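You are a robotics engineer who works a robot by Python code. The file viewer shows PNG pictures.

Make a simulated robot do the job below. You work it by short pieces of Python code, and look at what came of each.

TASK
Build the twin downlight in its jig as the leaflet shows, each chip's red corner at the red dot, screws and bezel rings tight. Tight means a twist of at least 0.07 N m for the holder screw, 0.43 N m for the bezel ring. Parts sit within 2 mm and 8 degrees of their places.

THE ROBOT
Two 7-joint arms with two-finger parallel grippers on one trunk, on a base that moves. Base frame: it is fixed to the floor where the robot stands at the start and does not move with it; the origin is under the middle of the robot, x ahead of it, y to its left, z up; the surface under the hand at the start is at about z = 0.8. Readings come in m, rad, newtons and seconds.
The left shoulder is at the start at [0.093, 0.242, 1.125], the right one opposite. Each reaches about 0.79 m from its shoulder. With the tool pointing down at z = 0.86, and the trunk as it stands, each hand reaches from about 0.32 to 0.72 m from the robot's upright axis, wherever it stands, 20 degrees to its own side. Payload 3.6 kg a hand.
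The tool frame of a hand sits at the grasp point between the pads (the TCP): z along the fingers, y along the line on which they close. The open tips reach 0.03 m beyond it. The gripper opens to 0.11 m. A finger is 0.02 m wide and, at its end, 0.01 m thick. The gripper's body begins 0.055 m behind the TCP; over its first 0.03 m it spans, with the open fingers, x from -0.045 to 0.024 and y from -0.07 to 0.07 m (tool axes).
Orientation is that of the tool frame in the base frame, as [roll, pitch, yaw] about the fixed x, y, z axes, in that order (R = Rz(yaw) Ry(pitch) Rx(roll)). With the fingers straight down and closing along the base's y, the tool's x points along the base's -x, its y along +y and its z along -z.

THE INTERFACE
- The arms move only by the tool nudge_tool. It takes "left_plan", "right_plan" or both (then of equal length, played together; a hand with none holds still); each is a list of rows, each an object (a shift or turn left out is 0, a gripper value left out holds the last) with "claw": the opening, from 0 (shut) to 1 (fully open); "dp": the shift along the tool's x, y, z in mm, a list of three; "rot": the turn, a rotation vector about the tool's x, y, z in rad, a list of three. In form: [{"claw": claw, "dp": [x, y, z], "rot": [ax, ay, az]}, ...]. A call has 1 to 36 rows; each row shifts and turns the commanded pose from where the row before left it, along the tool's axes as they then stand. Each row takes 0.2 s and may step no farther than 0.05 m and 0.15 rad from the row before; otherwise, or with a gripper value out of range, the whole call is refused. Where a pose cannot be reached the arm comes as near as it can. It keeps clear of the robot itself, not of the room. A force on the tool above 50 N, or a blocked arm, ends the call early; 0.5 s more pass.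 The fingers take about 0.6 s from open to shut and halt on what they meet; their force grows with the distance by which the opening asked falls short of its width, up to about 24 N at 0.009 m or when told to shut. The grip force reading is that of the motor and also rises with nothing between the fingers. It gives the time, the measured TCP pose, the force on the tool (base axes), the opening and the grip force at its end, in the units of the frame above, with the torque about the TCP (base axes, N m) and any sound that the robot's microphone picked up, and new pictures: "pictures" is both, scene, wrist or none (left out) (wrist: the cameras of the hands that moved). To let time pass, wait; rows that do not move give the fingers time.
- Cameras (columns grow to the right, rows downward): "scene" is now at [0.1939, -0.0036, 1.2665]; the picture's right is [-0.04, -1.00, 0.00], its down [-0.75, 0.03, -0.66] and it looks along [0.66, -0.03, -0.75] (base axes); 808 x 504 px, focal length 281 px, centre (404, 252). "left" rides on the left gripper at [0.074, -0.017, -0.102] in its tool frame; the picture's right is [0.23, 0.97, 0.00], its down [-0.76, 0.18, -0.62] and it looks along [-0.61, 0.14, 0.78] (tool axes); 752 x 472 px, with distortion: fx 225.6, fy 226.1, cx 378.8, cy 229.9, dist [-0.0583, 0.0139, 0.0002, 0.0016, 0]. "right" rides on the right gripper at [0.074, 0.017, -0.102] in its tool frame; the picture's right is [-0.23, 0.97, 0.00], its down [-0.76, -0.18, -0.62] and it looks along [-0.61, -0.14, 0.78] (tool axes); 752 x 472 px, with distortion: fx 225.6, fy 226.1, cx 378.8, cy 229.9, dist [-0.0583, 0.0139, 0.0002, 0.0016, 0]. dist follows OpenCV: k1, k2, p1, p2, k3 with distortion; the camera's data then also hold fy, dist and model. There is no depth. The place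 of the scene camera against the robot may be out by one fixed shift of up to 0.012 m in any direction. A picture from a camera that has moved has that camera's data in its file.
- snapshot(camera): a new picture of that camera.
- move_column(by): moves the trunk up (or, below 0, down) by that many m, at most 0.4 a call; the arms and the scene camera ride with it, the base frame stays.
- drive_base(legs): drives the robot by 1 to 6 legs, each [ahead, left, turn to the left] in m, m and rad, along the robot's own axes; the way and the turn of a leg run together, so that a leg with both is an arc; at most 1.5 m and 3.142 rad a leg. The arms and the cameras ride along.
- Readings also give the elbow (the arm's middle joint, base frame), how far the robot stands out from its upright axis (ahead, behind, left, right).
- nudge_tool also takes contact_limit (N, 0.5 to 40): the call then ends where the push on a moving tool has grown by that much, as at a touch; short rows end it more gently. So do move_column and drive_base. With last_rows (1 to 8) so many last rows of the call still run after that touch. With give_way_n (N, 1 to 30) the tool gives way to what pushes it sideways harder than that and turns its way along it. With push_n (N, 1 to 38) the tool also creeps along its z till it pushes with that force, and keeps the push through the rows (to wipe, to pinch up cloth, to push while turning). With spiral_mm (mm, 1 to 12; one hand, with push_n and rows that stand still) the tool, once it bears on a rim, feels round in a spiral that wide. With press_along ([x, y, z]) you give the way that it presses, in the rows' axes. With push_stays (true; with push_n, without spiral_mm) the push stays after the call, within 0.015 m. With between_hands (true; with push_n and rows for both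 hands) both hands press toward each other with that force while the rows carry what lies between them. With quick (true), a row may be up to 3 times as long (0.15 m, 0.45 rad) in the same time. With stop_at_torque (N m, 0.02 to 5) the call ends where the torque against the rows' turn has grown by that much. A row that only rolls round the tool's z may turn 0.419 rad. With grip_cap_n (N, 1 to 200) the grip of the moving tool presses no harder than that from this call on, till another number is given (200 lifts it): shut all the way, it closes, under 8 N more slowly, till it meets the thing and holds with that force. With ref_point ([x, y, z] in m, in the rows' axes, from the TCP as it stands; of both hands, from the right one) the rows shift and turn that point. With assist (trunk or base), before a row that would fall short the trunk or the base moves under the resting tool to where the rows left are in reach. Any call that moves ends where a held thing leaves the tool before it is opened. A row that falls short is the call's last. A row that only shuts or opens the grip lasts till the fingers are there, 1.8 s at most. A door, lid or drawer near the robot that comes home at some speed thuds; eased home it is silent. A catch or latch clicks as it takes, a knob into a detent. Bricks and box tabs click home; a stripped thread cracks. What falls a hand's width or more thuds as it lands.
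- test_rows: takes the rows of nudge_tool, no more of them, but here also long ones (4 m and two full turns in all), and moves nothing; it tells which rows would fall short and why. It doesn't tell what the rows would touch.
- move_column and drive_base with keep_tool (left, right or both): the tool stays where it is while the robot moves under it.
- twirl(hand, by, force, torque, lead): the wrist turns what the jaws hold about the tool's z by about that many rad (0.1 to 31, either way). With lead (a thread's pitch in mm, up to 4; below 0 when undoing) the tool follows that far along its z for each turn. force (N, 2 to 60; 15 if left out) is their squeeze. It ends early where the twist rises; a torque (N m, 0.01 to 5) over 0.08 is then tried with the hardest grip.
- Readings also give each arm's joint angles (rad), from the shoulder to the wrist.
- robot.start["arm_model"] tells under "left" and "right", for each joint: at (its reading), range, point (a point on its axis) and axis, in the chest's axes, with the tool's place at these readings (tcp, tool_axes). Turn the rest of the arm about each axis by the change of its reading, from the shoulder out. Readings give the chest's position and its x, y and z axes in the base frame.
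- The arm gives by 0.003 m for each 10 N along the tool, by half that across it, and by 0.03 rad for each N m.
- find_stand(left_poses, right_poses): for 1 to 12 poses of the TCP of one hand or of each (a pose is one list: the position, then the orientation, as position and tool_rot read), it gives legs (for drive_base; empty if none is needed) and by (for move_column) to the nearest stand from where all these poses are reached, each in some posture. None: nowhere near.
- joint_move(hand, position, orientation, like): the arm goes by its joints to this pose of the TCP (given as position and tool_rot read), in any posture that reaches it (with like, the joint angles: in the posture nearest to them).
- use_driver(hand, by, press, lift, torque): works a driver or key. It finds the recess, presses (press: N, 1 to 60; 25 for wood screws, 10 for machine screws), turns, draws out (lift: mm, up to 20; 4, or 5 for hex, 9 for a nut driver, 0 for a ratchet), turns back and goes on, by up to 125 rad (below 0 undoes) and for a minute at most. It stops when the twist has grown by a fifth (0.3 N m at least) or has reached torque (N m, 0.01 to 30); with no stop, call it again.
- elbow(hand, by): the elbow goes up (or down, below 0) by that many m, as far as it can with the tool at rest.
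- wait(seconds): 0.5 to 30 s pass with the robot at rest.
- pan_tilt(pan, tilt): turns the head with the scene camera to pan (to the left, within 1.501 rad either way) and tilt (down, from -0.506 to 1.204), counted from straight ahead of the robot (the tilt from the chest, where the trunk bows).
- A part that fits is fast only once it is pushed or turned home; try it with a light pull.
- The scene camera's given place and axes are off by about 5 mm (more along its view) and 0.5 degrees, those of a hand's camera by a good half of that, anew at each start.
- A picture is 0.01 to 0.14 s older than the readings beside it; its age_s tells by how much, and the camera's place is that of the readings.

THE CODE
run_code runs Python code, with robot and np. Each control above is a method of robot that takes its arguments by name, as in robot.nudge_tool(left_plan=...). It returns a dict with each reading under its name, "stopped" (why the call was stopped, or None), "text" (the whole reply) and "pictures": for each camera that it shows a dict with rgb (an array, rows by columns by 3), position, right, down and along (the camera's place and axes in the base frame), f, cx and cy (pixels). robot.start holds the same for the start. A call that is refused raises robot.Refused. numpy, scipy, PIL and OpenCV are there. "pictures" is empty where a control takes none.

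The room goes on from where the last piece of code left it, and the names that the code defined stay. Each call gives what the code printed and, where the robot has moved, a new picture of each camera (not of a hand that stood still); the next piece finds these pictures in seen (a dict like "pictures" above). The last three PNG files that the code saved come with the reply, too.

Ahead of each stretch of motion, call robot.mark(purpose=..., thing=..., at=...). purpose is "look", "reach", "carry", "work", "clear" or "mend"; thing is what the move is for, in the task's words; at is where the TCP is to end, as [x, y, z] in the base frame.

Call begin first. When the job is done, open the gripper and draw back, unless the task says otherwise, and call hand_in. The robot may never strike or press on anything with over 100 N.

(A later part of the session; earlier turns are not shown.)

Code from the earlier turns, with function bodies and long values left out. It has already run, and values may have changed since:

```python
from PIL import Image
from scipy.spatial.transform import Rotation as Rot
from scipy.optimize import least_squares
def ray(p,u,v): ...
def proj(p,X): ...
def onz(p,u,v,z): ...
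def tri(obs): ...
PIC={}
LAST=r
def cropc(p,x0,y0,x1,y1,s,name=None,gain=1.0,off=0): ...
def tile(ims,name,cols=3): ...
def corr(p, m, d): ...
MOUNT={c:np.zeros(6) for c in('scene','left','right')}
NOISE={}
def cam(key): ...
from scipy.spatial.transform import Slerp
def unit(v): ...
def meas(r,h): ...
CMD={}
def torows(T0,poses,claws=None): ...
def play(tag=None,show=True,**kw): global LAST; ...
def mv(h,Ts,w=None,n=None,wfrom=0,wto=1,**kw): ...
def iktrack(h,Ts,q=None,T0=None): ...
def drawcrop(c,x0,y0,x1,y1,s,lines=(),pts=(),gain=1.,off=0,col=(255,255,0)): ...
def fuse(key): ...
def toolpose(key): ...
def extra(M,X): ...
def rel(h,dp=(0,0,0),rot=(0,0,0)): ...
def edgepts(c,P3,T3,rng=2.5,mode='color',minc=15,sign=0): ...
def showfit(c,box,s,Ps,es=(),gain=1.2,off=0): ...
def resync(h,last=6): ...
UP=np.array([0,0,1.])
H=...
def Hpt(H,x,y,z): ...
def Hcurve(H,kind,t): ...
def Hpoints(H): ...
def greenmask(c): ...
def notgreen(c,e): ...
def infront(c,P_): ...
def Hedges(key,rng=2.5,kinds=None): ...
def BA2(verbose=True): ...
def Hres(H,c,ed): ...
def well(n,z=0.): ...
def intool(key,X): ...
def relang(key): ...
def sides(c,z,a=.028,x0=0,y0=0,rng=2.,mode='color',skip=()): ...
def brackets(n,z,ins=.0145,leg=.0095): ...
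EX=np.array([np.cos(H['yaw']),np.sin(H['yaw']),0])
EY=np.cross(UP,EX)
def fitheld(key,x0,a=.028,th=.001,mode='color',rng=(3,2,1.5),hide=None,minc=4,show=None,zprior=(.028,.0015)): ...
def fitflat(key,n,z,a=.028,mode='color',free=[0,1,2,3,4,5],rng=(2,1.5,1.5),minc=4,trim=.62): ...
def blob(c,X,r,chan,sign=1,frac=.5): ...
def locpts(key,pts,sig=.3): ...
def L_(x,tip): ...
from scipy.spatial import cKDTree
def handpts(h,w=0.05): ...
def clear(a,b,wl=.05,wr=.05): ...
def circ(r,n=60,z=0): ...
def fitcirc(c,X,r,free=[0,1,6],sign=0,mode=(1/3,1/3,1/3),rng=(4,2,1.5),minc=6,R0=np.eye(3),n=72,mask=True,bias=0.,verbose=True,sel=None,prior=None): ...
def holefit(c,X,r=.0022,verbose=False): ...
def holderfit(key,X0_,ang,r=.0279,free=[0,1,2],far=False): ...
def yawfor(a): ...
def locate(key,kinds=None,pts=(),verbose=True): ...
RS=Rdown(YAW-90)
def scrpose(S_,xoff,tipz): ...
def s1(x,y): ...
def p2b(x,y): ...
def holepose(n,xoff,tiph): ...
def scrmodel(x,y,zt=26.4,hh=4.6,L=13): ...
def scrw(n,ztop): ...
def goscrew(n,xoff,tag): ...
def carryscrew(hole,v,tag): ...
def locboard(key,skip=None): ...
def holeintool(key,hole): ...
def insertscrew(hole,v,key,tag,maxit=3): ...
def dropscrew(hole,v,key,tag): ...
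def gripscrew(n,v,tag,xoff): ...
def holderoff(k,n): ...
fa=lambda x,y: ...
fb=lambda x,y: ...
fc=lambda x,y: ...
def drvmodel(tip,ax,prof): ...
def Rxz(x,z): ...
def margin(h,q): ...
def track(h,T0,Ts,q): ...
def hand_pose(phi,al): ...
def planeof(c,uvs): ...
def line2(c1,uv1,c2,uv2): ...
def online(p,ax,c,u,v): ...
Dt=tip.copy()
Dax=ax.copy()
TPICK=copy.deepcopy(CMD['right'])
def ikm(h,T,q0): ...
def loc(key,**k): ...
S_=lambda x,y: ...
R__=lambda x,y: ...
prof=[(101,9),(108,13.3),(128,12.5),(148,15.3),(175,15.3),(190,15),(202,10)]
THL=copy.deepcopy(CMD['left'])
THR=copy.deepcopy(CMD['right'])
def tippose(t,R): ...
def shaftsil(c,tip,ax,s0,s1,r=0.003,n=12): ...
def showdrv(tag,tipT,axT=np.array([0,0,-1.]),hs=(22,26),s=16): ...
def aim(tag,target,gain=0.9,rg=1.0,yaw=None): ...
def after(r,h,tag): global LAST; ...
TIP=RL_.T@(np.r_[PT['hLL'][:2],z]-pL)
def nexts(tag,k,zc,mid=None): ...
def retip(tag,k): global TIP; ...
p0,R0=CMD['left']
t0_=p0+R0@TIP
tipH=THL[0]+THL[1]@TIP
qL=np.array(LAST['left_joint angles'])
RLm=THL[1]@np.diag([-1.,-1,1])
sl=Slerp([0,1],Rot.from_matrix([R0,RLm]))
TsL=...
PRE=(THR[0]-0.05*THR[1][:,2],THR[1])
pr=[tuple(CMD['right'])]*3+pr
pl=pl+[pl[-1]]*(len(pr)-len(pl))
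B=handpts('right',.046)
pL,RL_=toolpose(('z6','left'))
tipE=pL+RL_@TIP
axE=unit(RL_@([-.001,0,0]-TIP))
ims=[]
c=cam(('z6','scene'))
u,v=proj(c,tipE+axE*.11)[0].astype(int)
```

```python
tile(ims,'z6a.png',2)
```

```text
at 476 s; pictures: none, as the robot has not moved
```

```python
import os
print(os.getcwd(),[(f,os.path.getsize(f)) for f in os.listdir('.') if f in('a.png','z6a.png')],[i.shape for i in ims])
Image.fromarray(ims[0]).save('a.png');Image.fromarray(ims[1]).save('b.png')
```

```text
/workdir/runs/start0 [('a.png', 1784351), ('z6a.png', 1784351)] [(1120, 840, 3), (1120, 1120, 3)]
at 476 s; pictures: a.png, b.png
```

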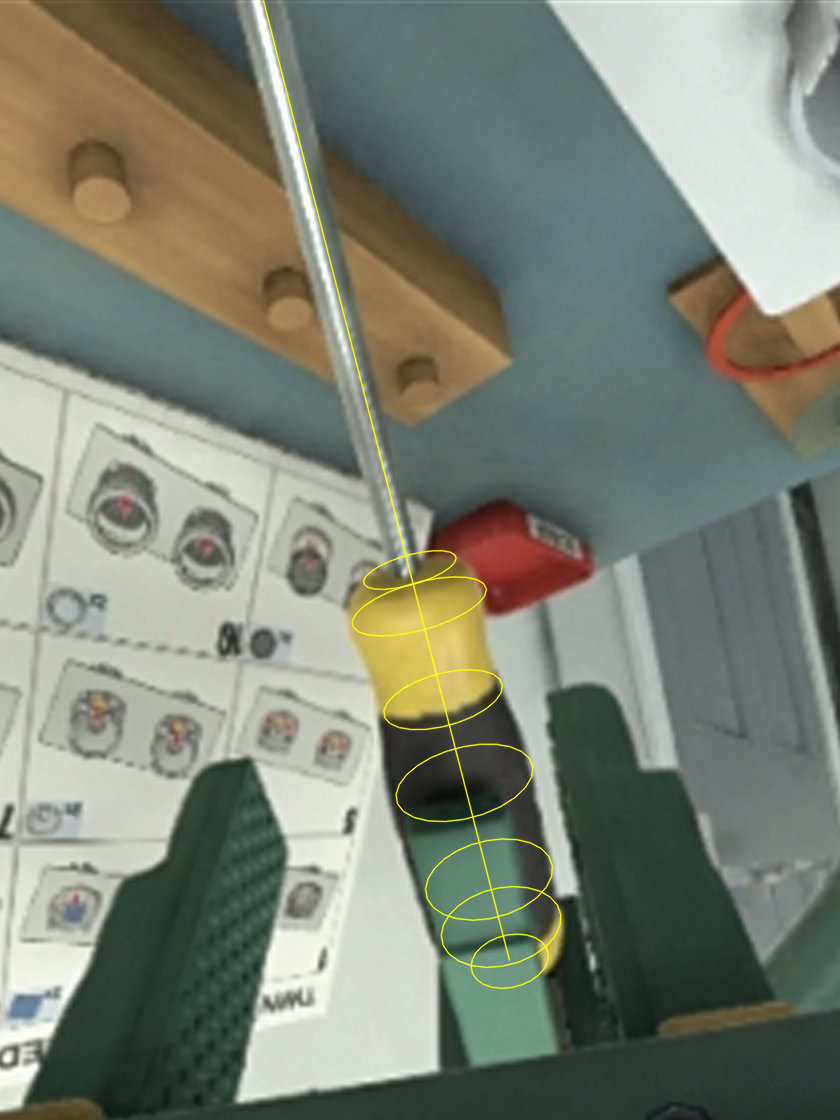

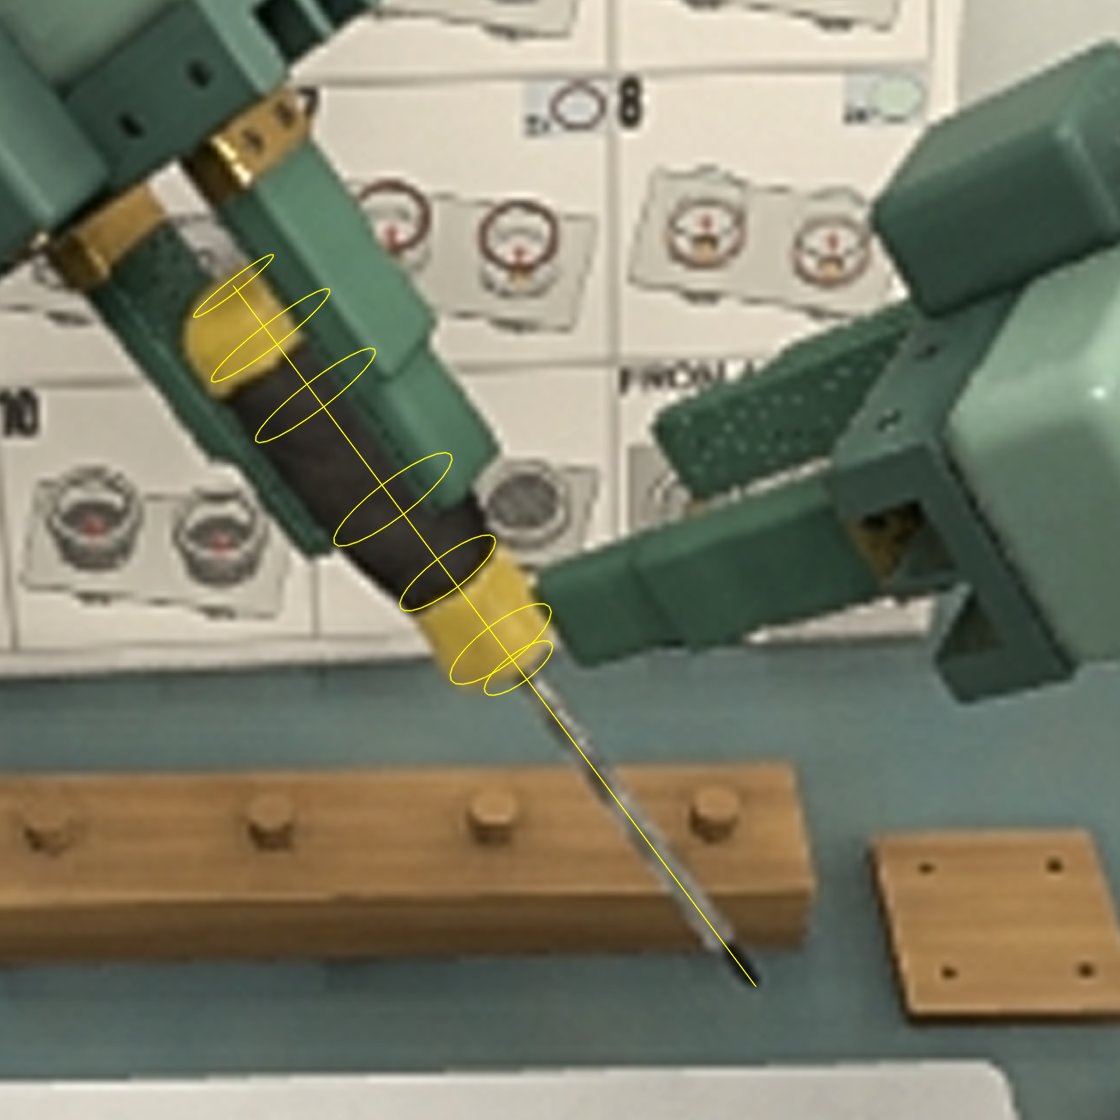

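```python
T=rel('right',(2.3,4.0,51),(0,0,-0.010))
robot.mark(purpose='reach',thing='screwdriver',at=[float(x) for x in T[0]])
poses,cl=mv('right',[rel('right',(2.0,3.6,22),(0,0,-0.008)),T],n=4)
r=play('z7',right=(poses+[T],[None]*4+[0.0]))
print('left',r['left_contact_force'],r['left_wrist_torque'])
c=cam(('z7','right'));fuse(('z7','right'));c=cam(('z7','right'))
Image.fromarray(drawcrop(c,270,0,480,280,4,lines=drvmodel(tipE,axE,prof),gain=1.2)).save('a.png')
```

```text
t 478.0 stopped: None
right pos [0.5936 0.0086 0.9909] err mm [ 2.6 -2.  -1.7] rot err [ 0.0029  0.0013 -0.0021] F [-2.0, 0.4, 0.2] T [0.0, -0.01, -0.04] w 0.0265 g 23.9 q [1.883, 0.782, -1.745, 2.155, -2.161, 0.74, -2.8]
  > right joints allow a turn about the tool's z of: [6.283, -1.396]
left [1.7, -1.0, -0.7] [-0.04, -0.04, 0.1]
at 478 s; pictures: scene, right, a.png
```

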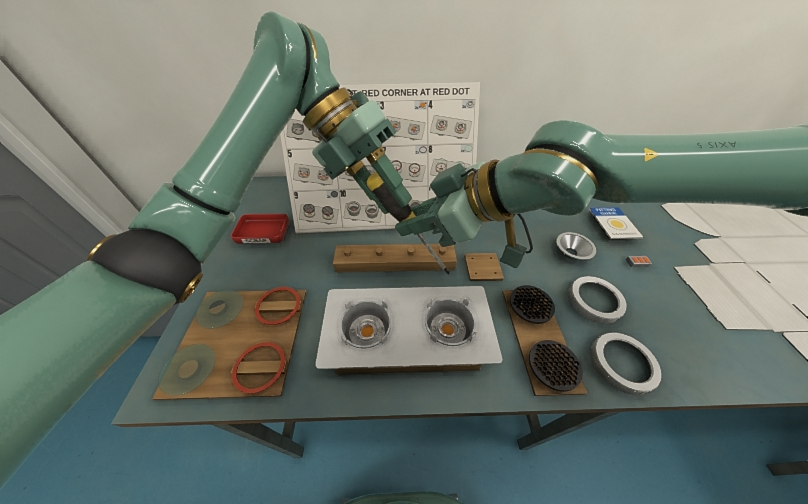

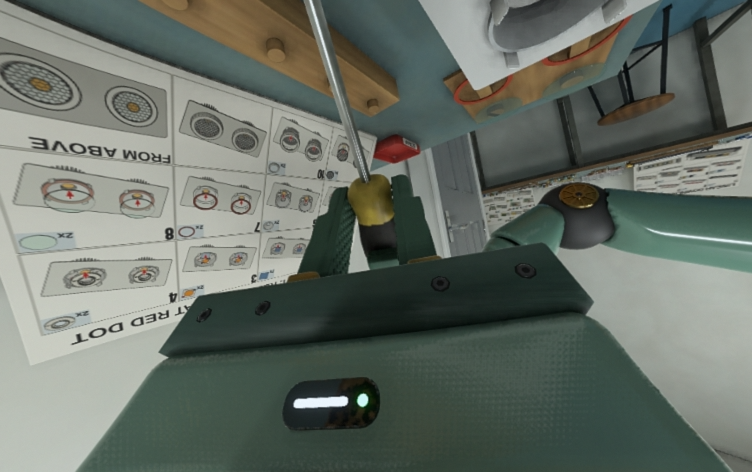

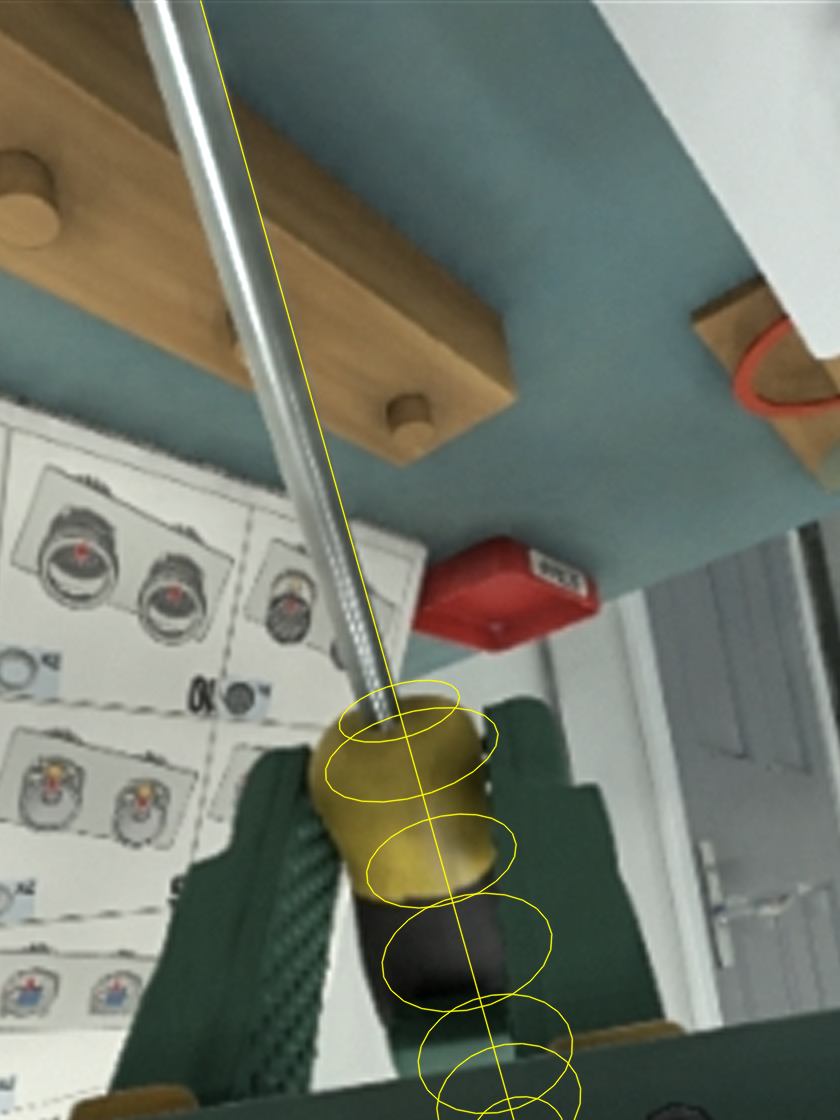

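```python
WAITL=(np.array([0.46,0.25,1.02]),RS)
sl=Slerp([0,1],Rot.from_matrix([CMD['left'][1],RS]))
TsL=[rel('left',(0,0,-35)),rel('left',(0,0,-65)),(np.array([0.57,0.19,1.07]),sl(.4).as_matrix()),WAITL]
pl,_=mv('left',TsL);pl=[tuple(CMD['left'])]+pl;cl=[0.05]+[None]*(len(pl)-1)
TsR=[(np.array([0.615,-0.03,1.0]),hand_pose(45,36)[0]),(np.array([0.68,-0.14,0.995]),hand_pose(-10,14)[0]),(np.array([0.78,-0.25,0.935]),hand_pose(-62,4)[0]),(TPICK[0]+[-0.002,0,0.04],TPICK[1]),(TPICK[0]+[0,0,0.008],TPICK[1])]
pr,_=mv('right',TsR,step=.045);pr=[tuple(CMD['right'])]*4+pr
n=max(len(pl),len(pr));cl+=[None]*(n-len(pl));pl+=[pl[-1]]*(n-len(pl));pr+=[pr[-1]]*(n-len(pr))
print(np.round([np.r_[p,q,q+Q@[0.117,0,0.02],q+Q@[-0.086,0,0.02]] for (p,R),(q,Q) in zip(pl,pr)],3))
print(clear(pl,pr,.05,.027))
A=handpts('left',.05)
print([int(1e3*cKDTree(p+A@R.T).query(q+Q@[0,0,.02]+np.outer(np.linspace(0,.086,10),-Q[:,0]))[0].min()) for (p,R),(q,Q) in zip(pl,pr)])
print(robot.test_rows(left_plan=torows(CMD['left'],pl),right_plan=torows(CMD['right'],pr))['text'])
q=iktrack('left',TsL)
print(np.round([(p+A@R.T)[:,0].max() for p,R in pl],3))
```

```text
[[ 0.61   0.061  1.023  0.591  0.011  0.993  0.574 -0.047  0.89   0.612  0.078  1.046]
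 [ 0.615  0.077  1.042  0.591  0.011  0.993  0.574 -0.047  0.89   0.612  0.078  1.046]
 [ 0.623  0.102  1.072  0.591  0.011  0.993  0.574 -0.047  0.89   0.612  0.078  1.046]
 [ 0.62   0.12   1.072  0.591  0.011  0.993  0.574 -0.047  0.89   0.612  0.078  1.046]
 [ 0.614  0.137  1.072  0.594  0.005  0.994  0.57  -0.054  0.894  0.622  0.072  1.045]
 [ 0.605  0.152  1.072  0.6   -0.005  0.997  0.565 -0.065  0.901  0.637  0.061  1.043]
 [ 0.594  0.166  1.071  0.606 -0.015  0.999  0.561 -0.076  0.907  0.652  0.048  1.04 ]
 [ 0.583  0.178  1.071  0.613 -0.026  1.     0.557 -0.085  0.913  0.667  0.033  1.036]
 [ 0.572  0.188  1.07   0.62  -0.038  1.     0.554 -0.092  0.918  0.682  0.015  1.032]
 [ 0.562  0.197  1.069  0.627 -0.051  1.     0.551 -0.098  0.922  0.697 -0.005  1.028]
 [ 0.552  0.206  1.067  0.634 -0.064  0.999  0.549 -0.103  0.926  0.711 -0.028  1.023]
 [ 0.541  0.215  1.063  0.642 -0.079  0.999  0.549 -0.107  0.93   0.724 -0.052  1.018]
 [ 0.53   0.222  1.059  0.651 -0.094  0.998  0.552 -0.111  0.935  0.736 -0.077  1.013]
 [ 0.518  0.23   1.053  0.66  -0.109  0.997  0.556 -0.115  0.939  0.747 -0.102  1.007]
 [ 0.506  0.236  1.047  0.669 -0.124  0.996  0.563 -0.118  0.943  0.757 -0.128  1.002]
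 [ 0.493  0.241  1.04   0.68  -0.14   0.995  0.573 -0.121  0.947  0.767 -0.154  0.997]
 [ 0.48   0.246  1.032  0.691 -0.155  0.993  0.586 -0.122  0.948  0.775 -0.181  0.992]
 [ 0.467  0.249  1.024  0.703 -0.171  0.988  0.602 -0.124  0.946  0.783 -0.208  0.985]
 [ 0.46   0.25   1.02   0.716 -0.188  0.981  0.622 -0.127  0.942  0.79  -0.235  0.976]
 [ 0.46   0.25   1.02   0.73  -0.205  0.972  0.644 -0.131  0.936  0.798 -0.261  0.965]
 [ 0.46   0.25   1.02   0.746 -0.221  0.961  0.669 -0.137  0.928  0.805 -0.285  0.952]
 [ 0.46   0.25   1.02   0.763 -0.236  0.949  0.697 -0.142  0.918  0.813 -0.308  0.937]
 [ 0.46   0.25   1.02   0.782 -0.251  0.934  0.728 -0.149  0.906  0.822 -0.328  0.92 ]
 [ 0.46   0.25   1.02   0.812 -0.268  0.905  0.768 -0.161  0.876  0.844 -0.348  0.891]
 [ 0.46   0.25   1.02   0.827 -0.274  0.866  0.792 -0.164  0.837  0.854 -0.357  0.852]
 [ 0.46   0.25   1.02   0.828 -0.274  0.844  0.793 -0.164  0.815  0.855 -0.357  0.83 ]]
[ 18  39  62  77  91  99 102 106 118 138 161 179 202 220 240 264 283 302 320 338 360 387 416 446 465 470]
[23, 23, 24, 21, 29, 52, 85, 120, 158, 198, 235, 270, 301, 332, 356, 380, 406, 434, 460, 482, 505, 529, 554, 590, 616, 625]
every row is in reach
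[0.617 0.083 1.049] [ 1.43  0.18 -0.68  1.28  2.58 -2.45 -1.64] err 0.0 elbow [0.429 0.302 1.046]
[0.623 0.101 1.072] [ 1.51  0.21 -0.71  1.21  2.67 -2.49 -1.64] err 0.0 elbow [0.431 0.312 1.069]
[0.57 0.19 1.07] [ 1.52  0.63 -0.84  1.71  2.52 -2.23 -0.91] err 0.0 elbow [0.365 0.421 1.081]
[0.46 0.25 1.02] [ 1.85  0.95 -1.37  2.18  2.53 -2.2   0.44] err 0.0 elbow [0.293 0.479 1.15 ]
[0.746 0.752 0.76  0.748 0.732 0.717 0.699 0.681 0.662 0.643 0.623 0.61  0.601 0.591 0.58  0.567 0.553 0.546 0.542 0.542 0.542 0.542 0.542 0.542 0.542 0.542]
at 478 s; pictures: scene
```

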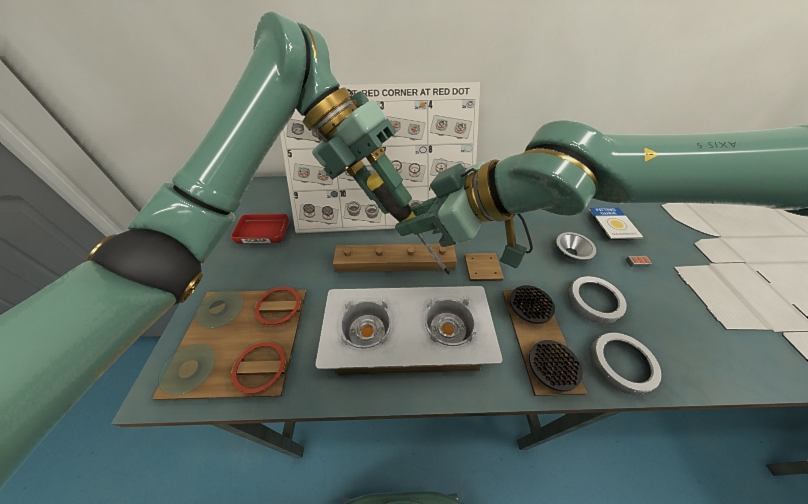

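```python
cs=cam(('z6','scene'))
print('top right',tri([(cs,479,82),(cam(('x4','right')),42,357),(cam(('z6','right')),92,311)]))
print('top left',tri([(cam(('y1','scene')),274,87) if False else (cam(('x1','scene')),273,86),(cam(('z2','left')),637,153)]) if False else '')
for x in(.70,.75,.8):
    d=ray(cs,274,87);t=(x-cs['position'][0])/d[0];print(cs['position']+t*d)
print('bottom',onz(cs,295,232,.802),onz(cs,474,226,.802))
pts=np.concatenate([p+A@R.T for p,R in pl[:6]]);m=pts[:,0]>.72;print(pts[m].min(0),pts[m].max(0))
```

```text
top right (array([ 0.9445, -0.0668,  1.0634]), [array([ 0.1, -0.2]), array([-1.6,  0.7]), array([ 1.3, -0.7])])
top left 
[0.7    0.2426 1.1146]
[0.75   0.2739 1.0963]
[0.8    0.3053 1.078 ]
bottom [0.7037 0.3057 0.802 ] [ 0.7959 -0.1069  0.802 ]
[0.72   0.0766 1.0614] [0.7596 0.2677 1.2257]
at 478 s; pictures: none, as the robot has not moved
```

```python
robot.mark(purpose='carry',thing='screwdriver',at=[float(x) for x in TPICK[0]])
r=play('z8',left=(pl,cl),right=(pr,None))
loc(('z8','scene'));loc(('z8','left'));fuse(('z8','right'))
c=cam(('z8','scene'))
Image.fromarray(drawcrop(c,490,195,600,250,10,lines=drvmodel(Dt,Dax,prof),gain=1.2)).save('a.png')
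```

```text
t 484.1 stopped: None
left pos [0.4563 0.2515 1.0177] err mm [-3.7  1.5 -2.3] rot err [ 0.0011 -0.0055  0.0077] F [0.2, 0.5, -0.7] T [-0.05, 0.02, 0.0] w 0.0502 g 0.1 q [1.888, 0.97, -1.414, 2.199, 2.517, -2.152, 0.424]
right pos [ 0.8293 -0.2744  0.8429] err mm [ 1.1 -0.5 -0.9] rot err [ 0.0022  0.0024 -0.0069] F [0.2, 0.3, -0.8] T [0.02, 0.0, 0.02] w 0.0265 g 23.5 q [1.679, 0.463, -1.817, 0.585, -1.925, 1.606, -2.025]
  > left joints allow a turn about the tool's z of: [3.84, -3.142]
  > right joints allow a turn about the tool's z of: [5.061, -0.873]
locate ('z8', 'scene') [ 0.41 -0.04 -0.1  -0.18  1.6  -1.71] {'rimL': 65, 'rimR': 65, 'pN': 25, 'pF': 25, 'pL': 12, 'pR': 12} med px 0.1
locate ('z8', 'left') [ 0.73 -2.17 -0.26  0.29 -0.63  0.92] {'rimL': 15, 'pF': 5, 'pL': 7} med px 0.15
at 484 s; pictures: scene, right, left, a.png
```

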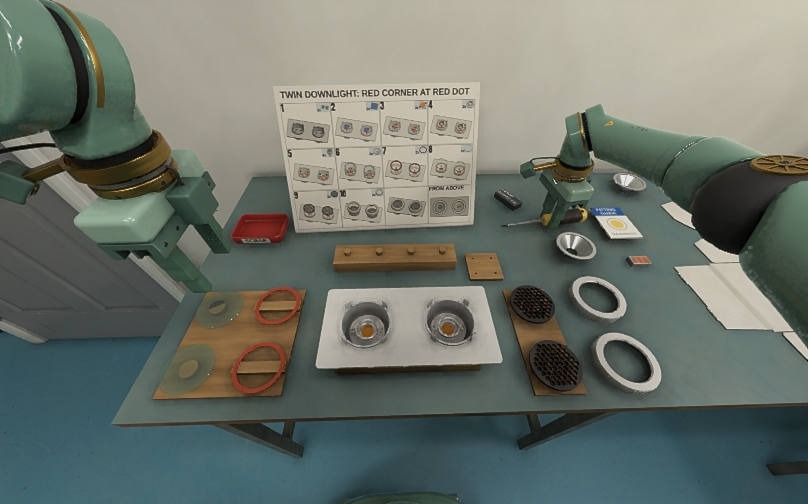

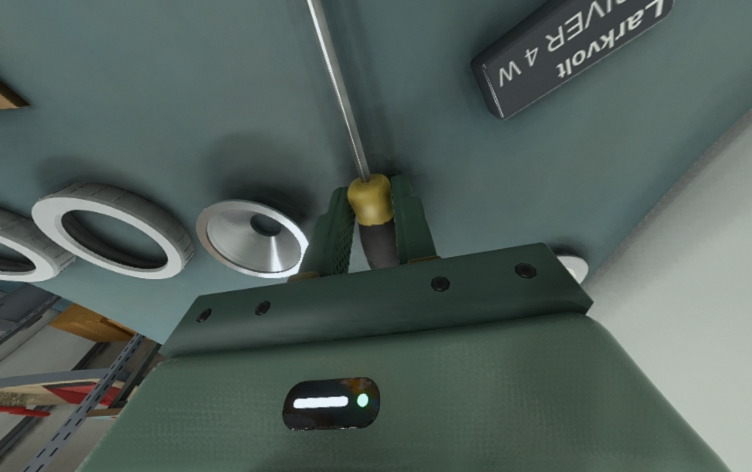

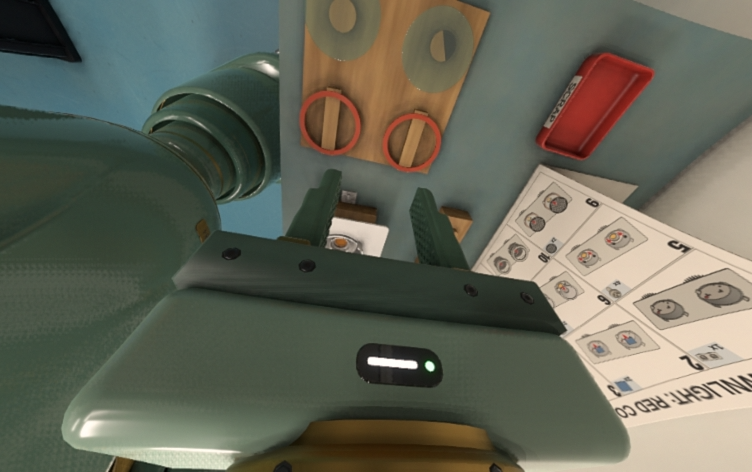

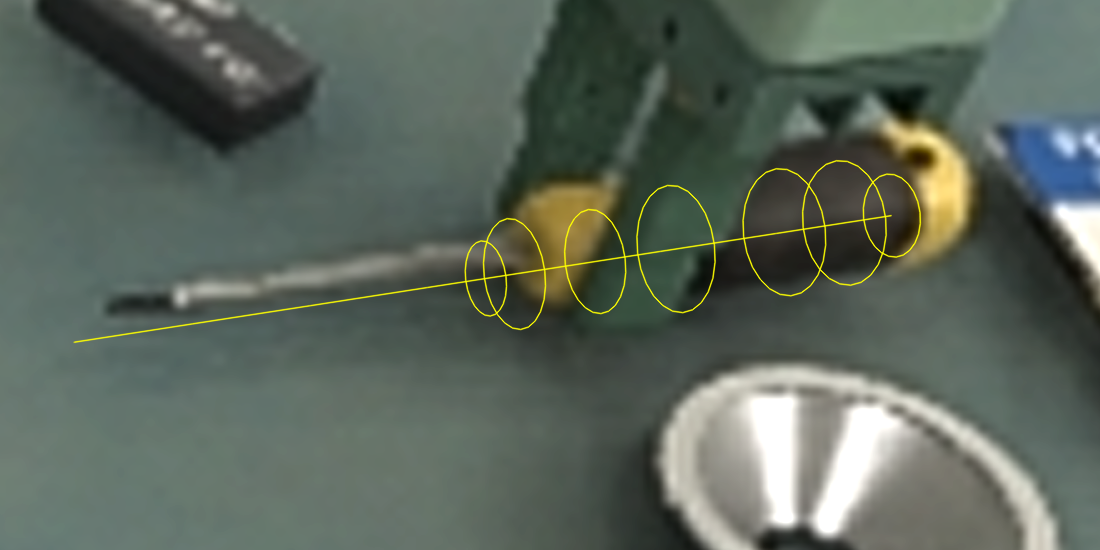

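```python
p0,R0=CMD['right']
T=(p0+[0,0,-0.012]+R0[:,0]*0.003,R0)
r=play('z9',right=mv('right',[T],n=4),contact_limit=3)
ims=[]
X1=np.array([.743,-.322,.826])
for k,hs,s in((('x1','right'),60,5.4),(('z8','right'),70,4.6),(('y1','right'),45,7.2),(('x1','scene'),27,12),(('y1','scene'),27,12),(('d1','right'),60,5.4)):
    fuse(k);c=cam(k);u,v=np.round(proj(c,X1)[0]).astype(int);print(k,u-hs,v-hs,s)
    ims.append(cropc(c,u-hs,v-hs,u+hs,v+hs,s,gain=1.1))
tile(ims,'a.png',3)
```

```text
t 485.5 stopped: stopped in row 4 (right hand): the force on the tool changed by as much as was asked; the commanded pose now lies on the row's line, as far along as the tool got
right pos [ 0.8275 -0.2729  0.8338] err mm [ 0.2 -1.9  2.2] rot err [ 0.0022  0.0024 -0.0069] F [0.3, 0.0, -0.7] T [0.07, -0.01, 0.01] w 0.0265 g 23.9 q [1.663, 0.463, -1.813, 0.59, -1.925, 1.587, -2.005]
  > right joints allow a turn about the tool's z of: [5.061, -0.873]
  > stopped in row 4 (right hand): the force on the tool changed by as much as was asked; the commanded pose now lies on the row's line, as far along as the tool got
!! CMD resynced
('x1', 'right') 213 150 5.4
('z8', 'right') 181 180 4.6
('y1', 'right') 283 87 7.2
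('x1', 'scene') 553 220 12
('y1', 'scene') 553 221 12
('d1', 'right') 621 52 5.4
at 486 s; pictures: scene, right, a.png
```

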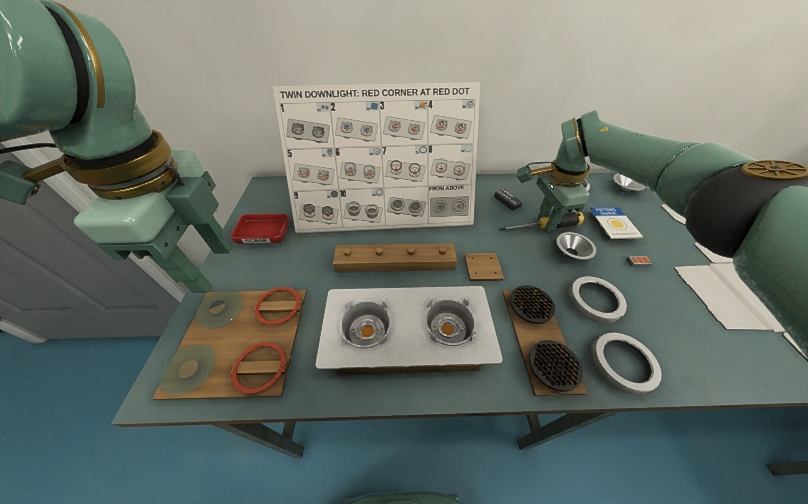

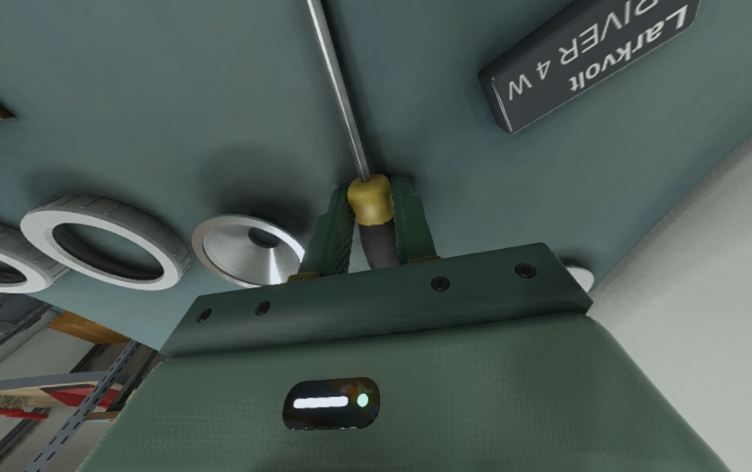

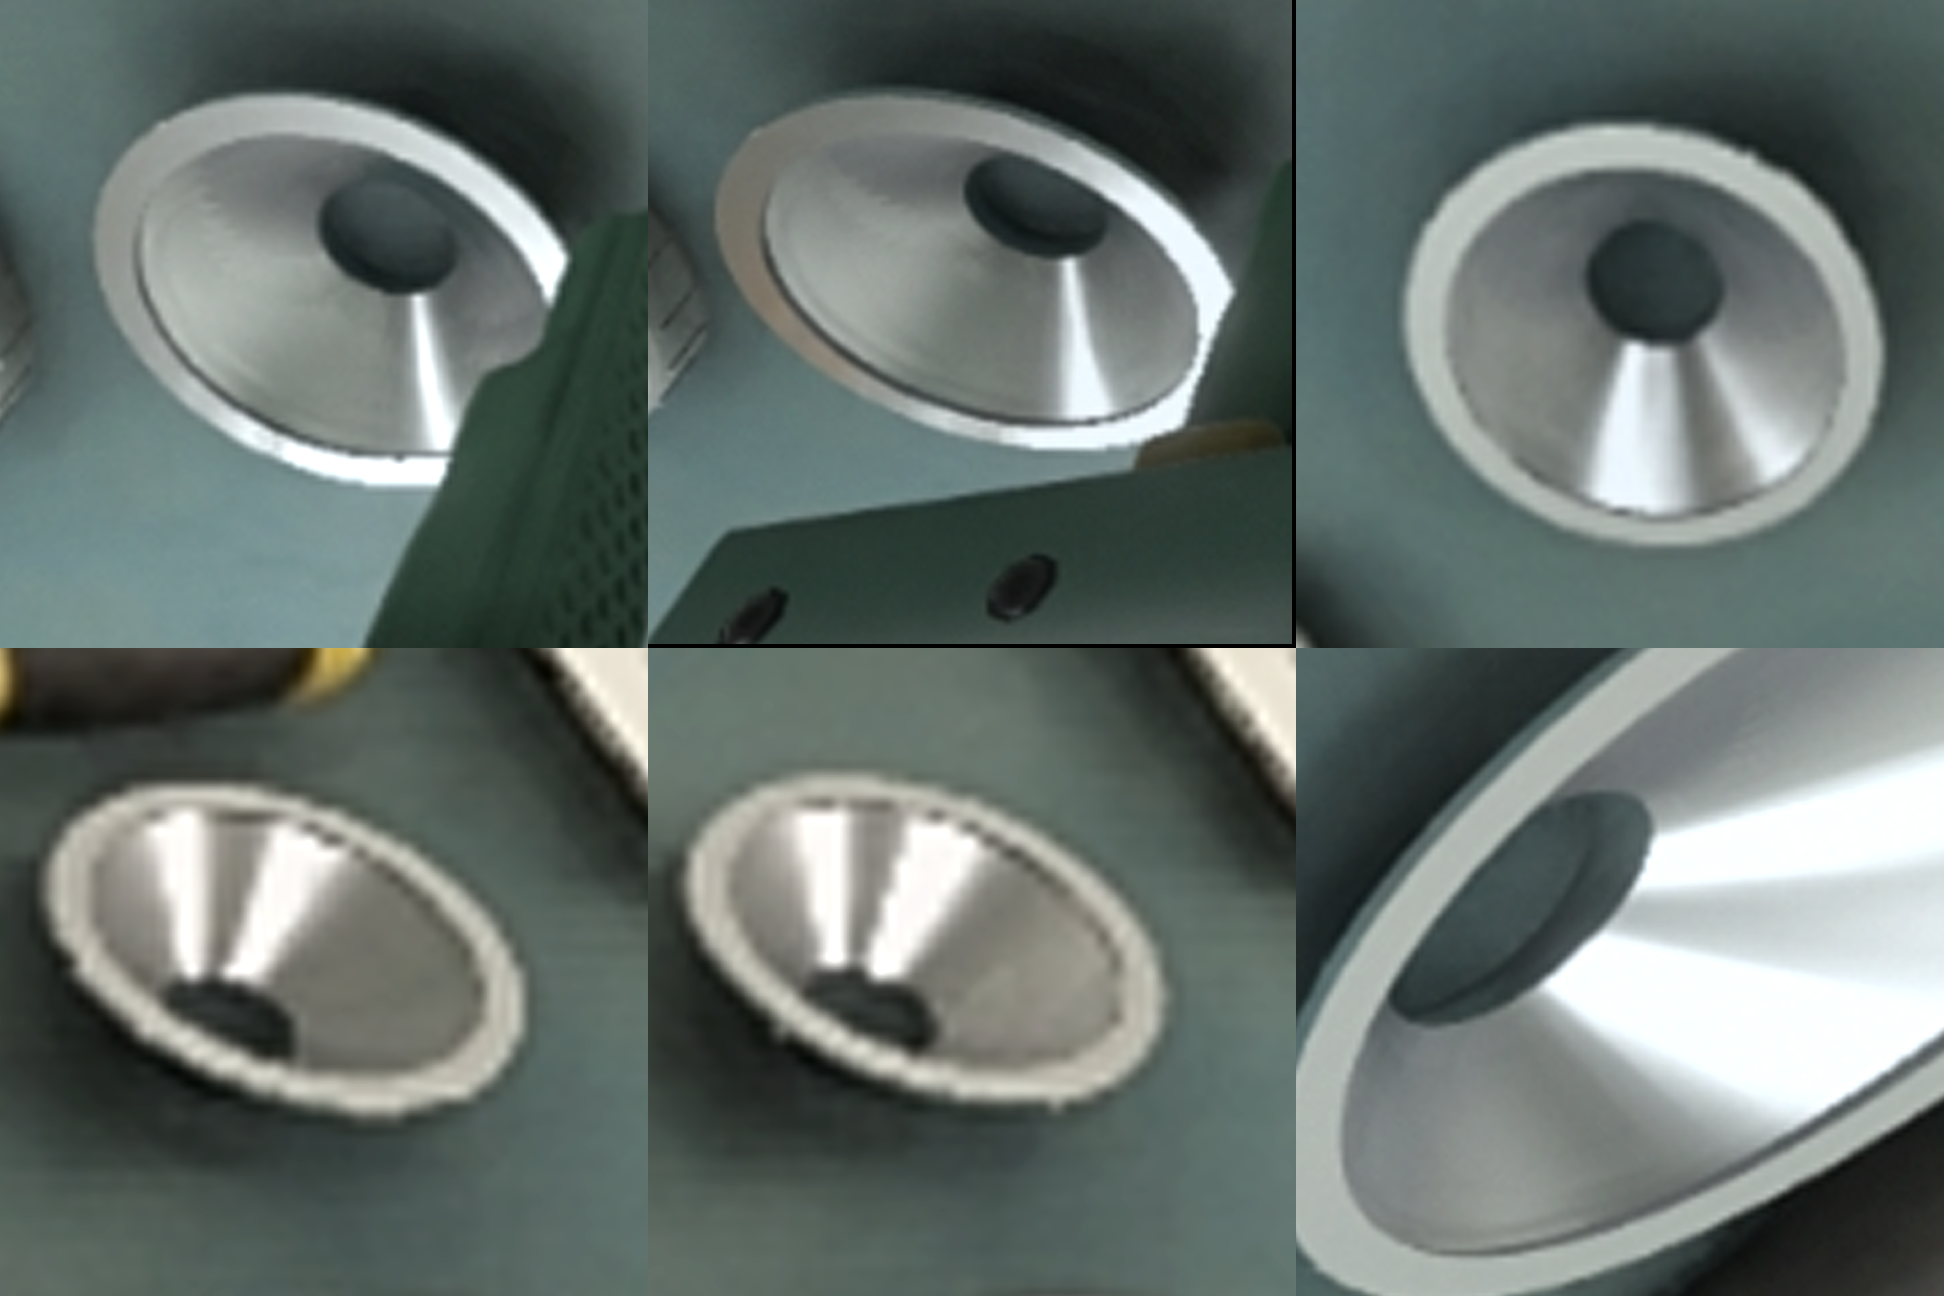

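```python
def multicirc(keys,X,r,sign=0,mode='color',rngs=(6,3,2,1.5),minc=8,sel=None,free=(0,1,2,3),sig=None,mask=True,verbose=True):
    P_,T_=circ(1.,72);x=np.r_[X,r];free=list(free);D=np.zeros((len(keys),6))
    for k in keys: fuse(k)
    sg=np.array([[.0002]*3+[.0005]*3 if k in NOISE else [.0009]*3+[.002,.002,.004] for k in keys])
    C=lambda i,d:corr(PIC[keys[i]],MOUNT[keys[i][1]],NOISE.get(keys[i],np.zeros(6))+d)
    for g in rngs:
        E=[]
        for i,k in enumerate(keys):
            c=C(i,D[i]);e,nn,ok,b=edgepts(c,x[:3]+P_*x[3],T_,rng=g,mode=mode,minc=minc,sign=sign)
            if mask and k[1]!='scene': ok&=notgreen(c,e)
            if sel is not None: ok&=sel(P_,c,x)
            E.append((e,nn,ok))
        def f(y):
            z=x.copy();z[free]=y[:len(free)];d=y[len(free):].reshape(-1,6)
            return np.concatenate([((proj(C(i,d[i]),z[:3]+P_*z[3])-e)*nn).sum(1)[ok]/.3 for i,(e,nn,ok) in enumerate(E)]+[(d/sg).ravel()])
        s=least_squares(f,np.r_[x[free],D.ravel()],x_scale=1e-3,loss='soft_l1');x[free]=s.x[:len(free)];D=s.x[len(free):].reshape(-1,6)
    if verbose: print('circle',np.round(x*1e3,2),[int(o.sum()) for _,_,o in E],'med px',round(np.median(np.abs(s.fun[:-D.size]))*.3,2))
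    return x,[C(i,D[i]) for i in range(len(keys))]
def ring(X,r): return np.array(X)+np.r_[circ(r,60)[0],circ(r,60)[0][:1]]
KS=[('x1','right'),('z8','right'),('y1','right'),('x1','scene'),('z8','scene'),('z9','right')]
c=cam(('y1','right'));X1=onz(c,283+(1645-1296)/7.2,87+335/7.2,.826);print(X1)
xo,cs_=multicirc(KS,X1,.038,sign=1,mode=(1/3,1/3,1/3))
ims=[]
for c,(hs,s) in zip(cs_,((65,5),(70,4.6),(45,7.2),(27,12),(27,12),(70,4.6))):
    u,v=np.round(proj(c,xo[:3])[0]).astype(int);ims.append(drawcrop(c,u-hs,v-hs,u+hs,v+hs,s,lines=[ring(xo[:3],xo[3])]))
tile(ims,'a.png',3)
```

```text
[ 0.7451 -0.3178  0.826 ]
circle [ 748.13 -317.54  826.15   39.47] [50, 62, 72, 72, 72, 43] med px 0.08
at 486 s; pictures: a.png
```

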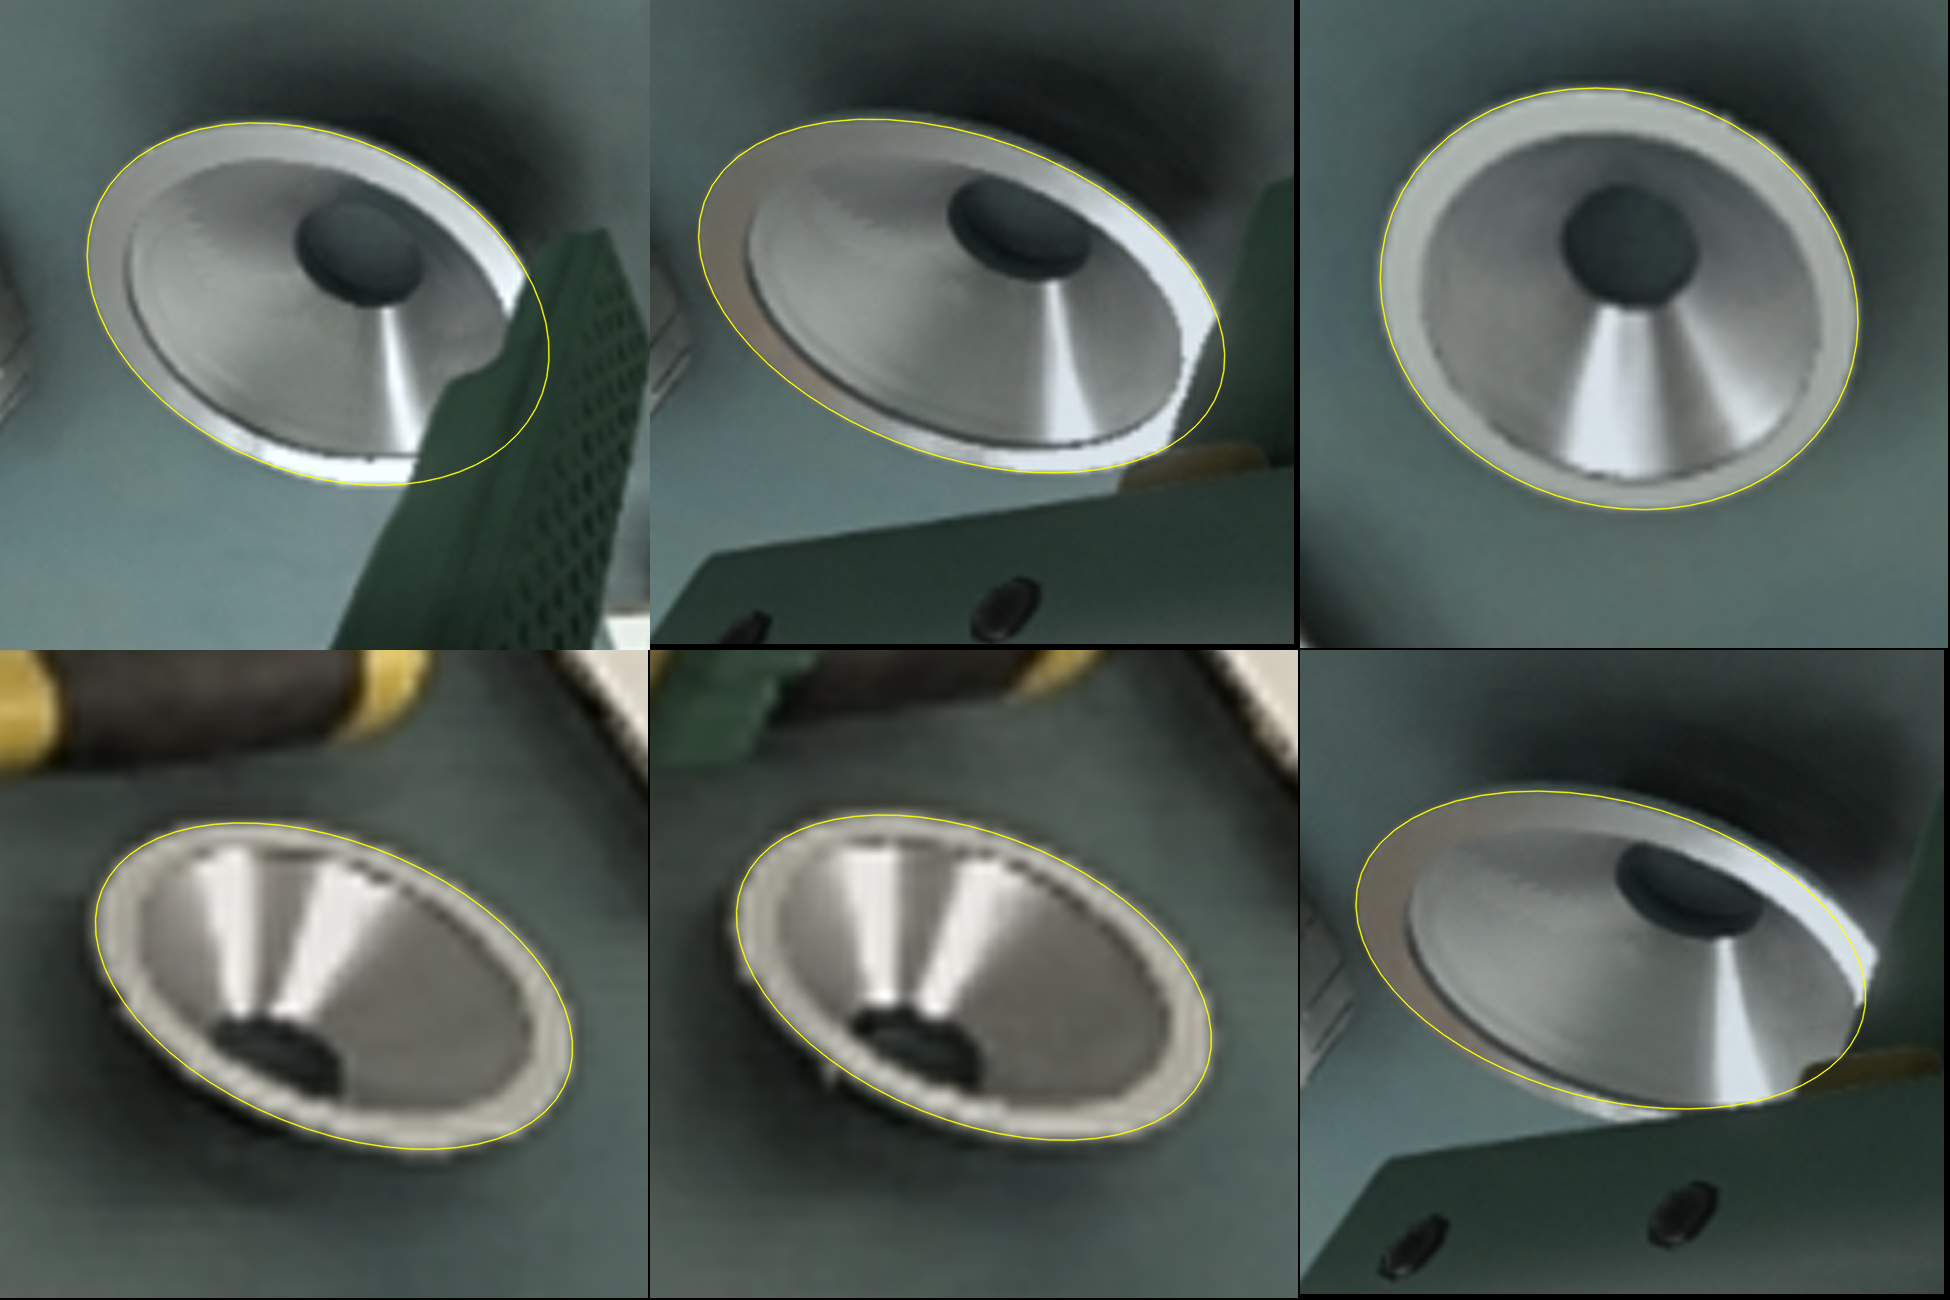

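```python
KS=[('x1','right'),('z8','right'),('y1','right'),('x1','scene'),('z8','scene'),('x3','right')]
xo,cs_=multicirc(KS[:5],xo[:3],xo[3],sign=1,mode=(1/3,1/3,1/3),rngs=(2.5,1.5,1.5))
xt,_=multicirc(KS[:3],np.r_[xo[:2],.807],.012,sign=-1,mode=(1/3,1/3,1/3),rngs=(4,2,1.5),mask=False)
xi,_=multicirc(KS[:5],xo[:3],.033,sign=-1,mode=(1/3,1/3,1/3),rngs=(2,1.5,1.5),minc=4)
REF1=xo.copy()
print(H)
print([k for k in PIC if k in NOISE and k[1]!='scene'])
```

```text
circle [ 748.36 -317.32  826.24   39.49] [50, 62, 72, 72, 72] med px 0.08
circle [ 748.55 -316.88  805.82   11.87] [52, 68, 72] med px 0.07
circle [ 748.24 -317.05  827.41   33.03] [54, 64, 72, 70, 72] med px 0.11
{'cx': np.float64(0.48433757991616644), 'cy': np.float64(0.006400451065700538), 'yaw': np.float64(0.19549063392176413), 'zf': np.float64(0.8432084442154311), 's': np.float64(0.06422809011241061), 'zr': np.float64(0.8770930349878135), 'ri': np.float64(0.03598897299499876), 'zp': np.float64(0.8729517448452166), 'a': np.float64(0.06416982026904457), 'b': np.float64(0.12990873411507542), 'ho': np.float64(0.022055987495190863), 'do': np.float64(0.020364782539504505), 'eb': np.float64(0.0020645384665642637)}
[('start', 'right'), ('start', 'left'), ('A', 'left'), ('A', 'right'), ('p1', 'left'), ('p1', 'right'), ('p2', 'left'), ('p2', 'right'), ('p5', 'left'), ('p5', 'right'), ('p6', 'right'), ('p7', 'right'), ('p8', 'right'), ('p9', 'right'), ('q1', 'left'), ('q1', 'right'), ('q2', 'left'), ('q3', 'left'), ('q4', 'left'), ('q5', 'left'), ('c1', 'left'), ('c1', 'right'), ('c2', 'left'), ('c2', 'right'), ('c3', 'left'), ('c3', 'right'), ('c4', 'right'), ('c5', 'right'), ('c6', 'right'), ('d1', 'left'), ('d2', 'left'), ('d3', 'left'), ('d4', 'left'), ('h1', 'right'), ('h2', 'right'), ('h3', 'right'), ('h4', 'right'),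 ('h5', 'right'), ('h6', 'right'), ('h7', 'right'), ('h8', 'left'), ('h8', 'right'), ('s1', 'left'), ('s1', 'right'), ('s2', 'left'), ('s3', 'left'), ('s4', 'left'), ('s5', 'left'), ('s6', 'left'), ('s7', 'left'), ('t1', 'right'), ('t2', 'right'), ('t3', 'right'), ('t4', 'right'), ('u1', 'right'), ('u2', 'right'), ('u3', 'right'), ('u40', 'right'), ('u41', 'right'), ('u42', 'right'), ('u4in', 'right'), ('u5', 'right'), ('v1', 'right'), ('v2', 'right'), ('v3', 'right'), ('v40', 'right'), ('v4in', 'right'), ('v5', 'right'), ('w1', 'right'), ('w2', 'right'), ('w3', 'right'), ('w40', 'right'), ('w41', 'right'), ('w42', 'right'), ('w4in', 'right'), ('w5', 'right'), ('w6', 'right'), ('w7', 'right'), ('x4', 'left'), ('x5', 'left'), ('y1', 'left'), ('y2', 'left'), ('y3', 'left'), ('y4', 'left'), ('y5', 'left'), ('y6', 'left'), ('y7', 'left'), ('y8', 'left'), ('y9', 'left'), ('z1', 'left'), ('z2', 'left'), ('z3', 'left'), ('z4', 'left'), ('z5', 'left'), ('z6', 'left'), ('z8', 'left')]
at 486 s; pictures: none, as the robot has not moved
```

```python
ims=[]
for k,n in((('w7','right'),'L'),(('u5','right'),'R'),(('h7','right'),'R'),(('s7','left'),'L')):
    c=cam(k);W_=well(n,0);W_=np.r_[W_[:2],.8771]
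    u,v=np.round(proj(c,W_)[0]).astype(int);hs=100
    ims.append(drawcrop(c,u-hs,v-hs,u+hs,v+hs,4.9,lines=[],gain=1.2));print(k,u-hs,v-hs,c['position'])
tile(ims,'a.png',2)
```

```text
('w7', 'right') 263 87 [0.4817 0.1272 0.9865]
('u5', 'right') 264 85 [0.506  0.0001 0.9861]
('h7', 'right') 271 118 [ 0.4494 -0.0001  0.9811]
('s7', 'left') 277 111 [0.4035 0.0974 0.9895]
at 486 s; pictures: a.png
```

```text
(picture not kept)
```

```python
def lugs(n,r0,r1,w,zt,z0=.873):
    W_=np.r_[well(n,0)[:2],0];L=[]
    for a in(45,135,225,315):
        e=np.cos(np.radians(a))*EX+np.sin(np.radians(a))*EY;t=np.cross(UP,e)
        top=[W_+e*r+t*s*w+UP*zt for r,s in((r0,1),(r1,1),(r1,-1),(r0,-1),(r0,1))]
        L.append(np.array(top));L+=[np.array([p,np.r_[p[:2],z0]]) for p in top[:4]]
    return L
ims=[]
for k,n,a in((('w7','right'),'L',45),(('w7','right'),'L',135),(('w7','right'),'L',-45),(('h7','right'),'R',135),(('h7','right'),'R',45),(('h7','right'),'R',225),(('s7','left'),'L',135),(('s7','left'),'L',225),(('u5','right'),'R',-45)):
    c=cam(k);W_=np.r_[well(n,0)[:2],.881]+.041*(np.cos(np.radians(a))*EX+np.sin(np.radians(a))*EY)
    u,v=np.round(proj(c,W_)[0]).astype(int);hs=22
    ims.append(drawcrop(c,u-hs,v-hs,u+hs,v+hs,14,lines=lugs(n,.0403,.042,.005,.888),gain=1.6,off=30))
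tile(ims,'a.png',3)
```

```text
at 486 s; pictures: a.png
```

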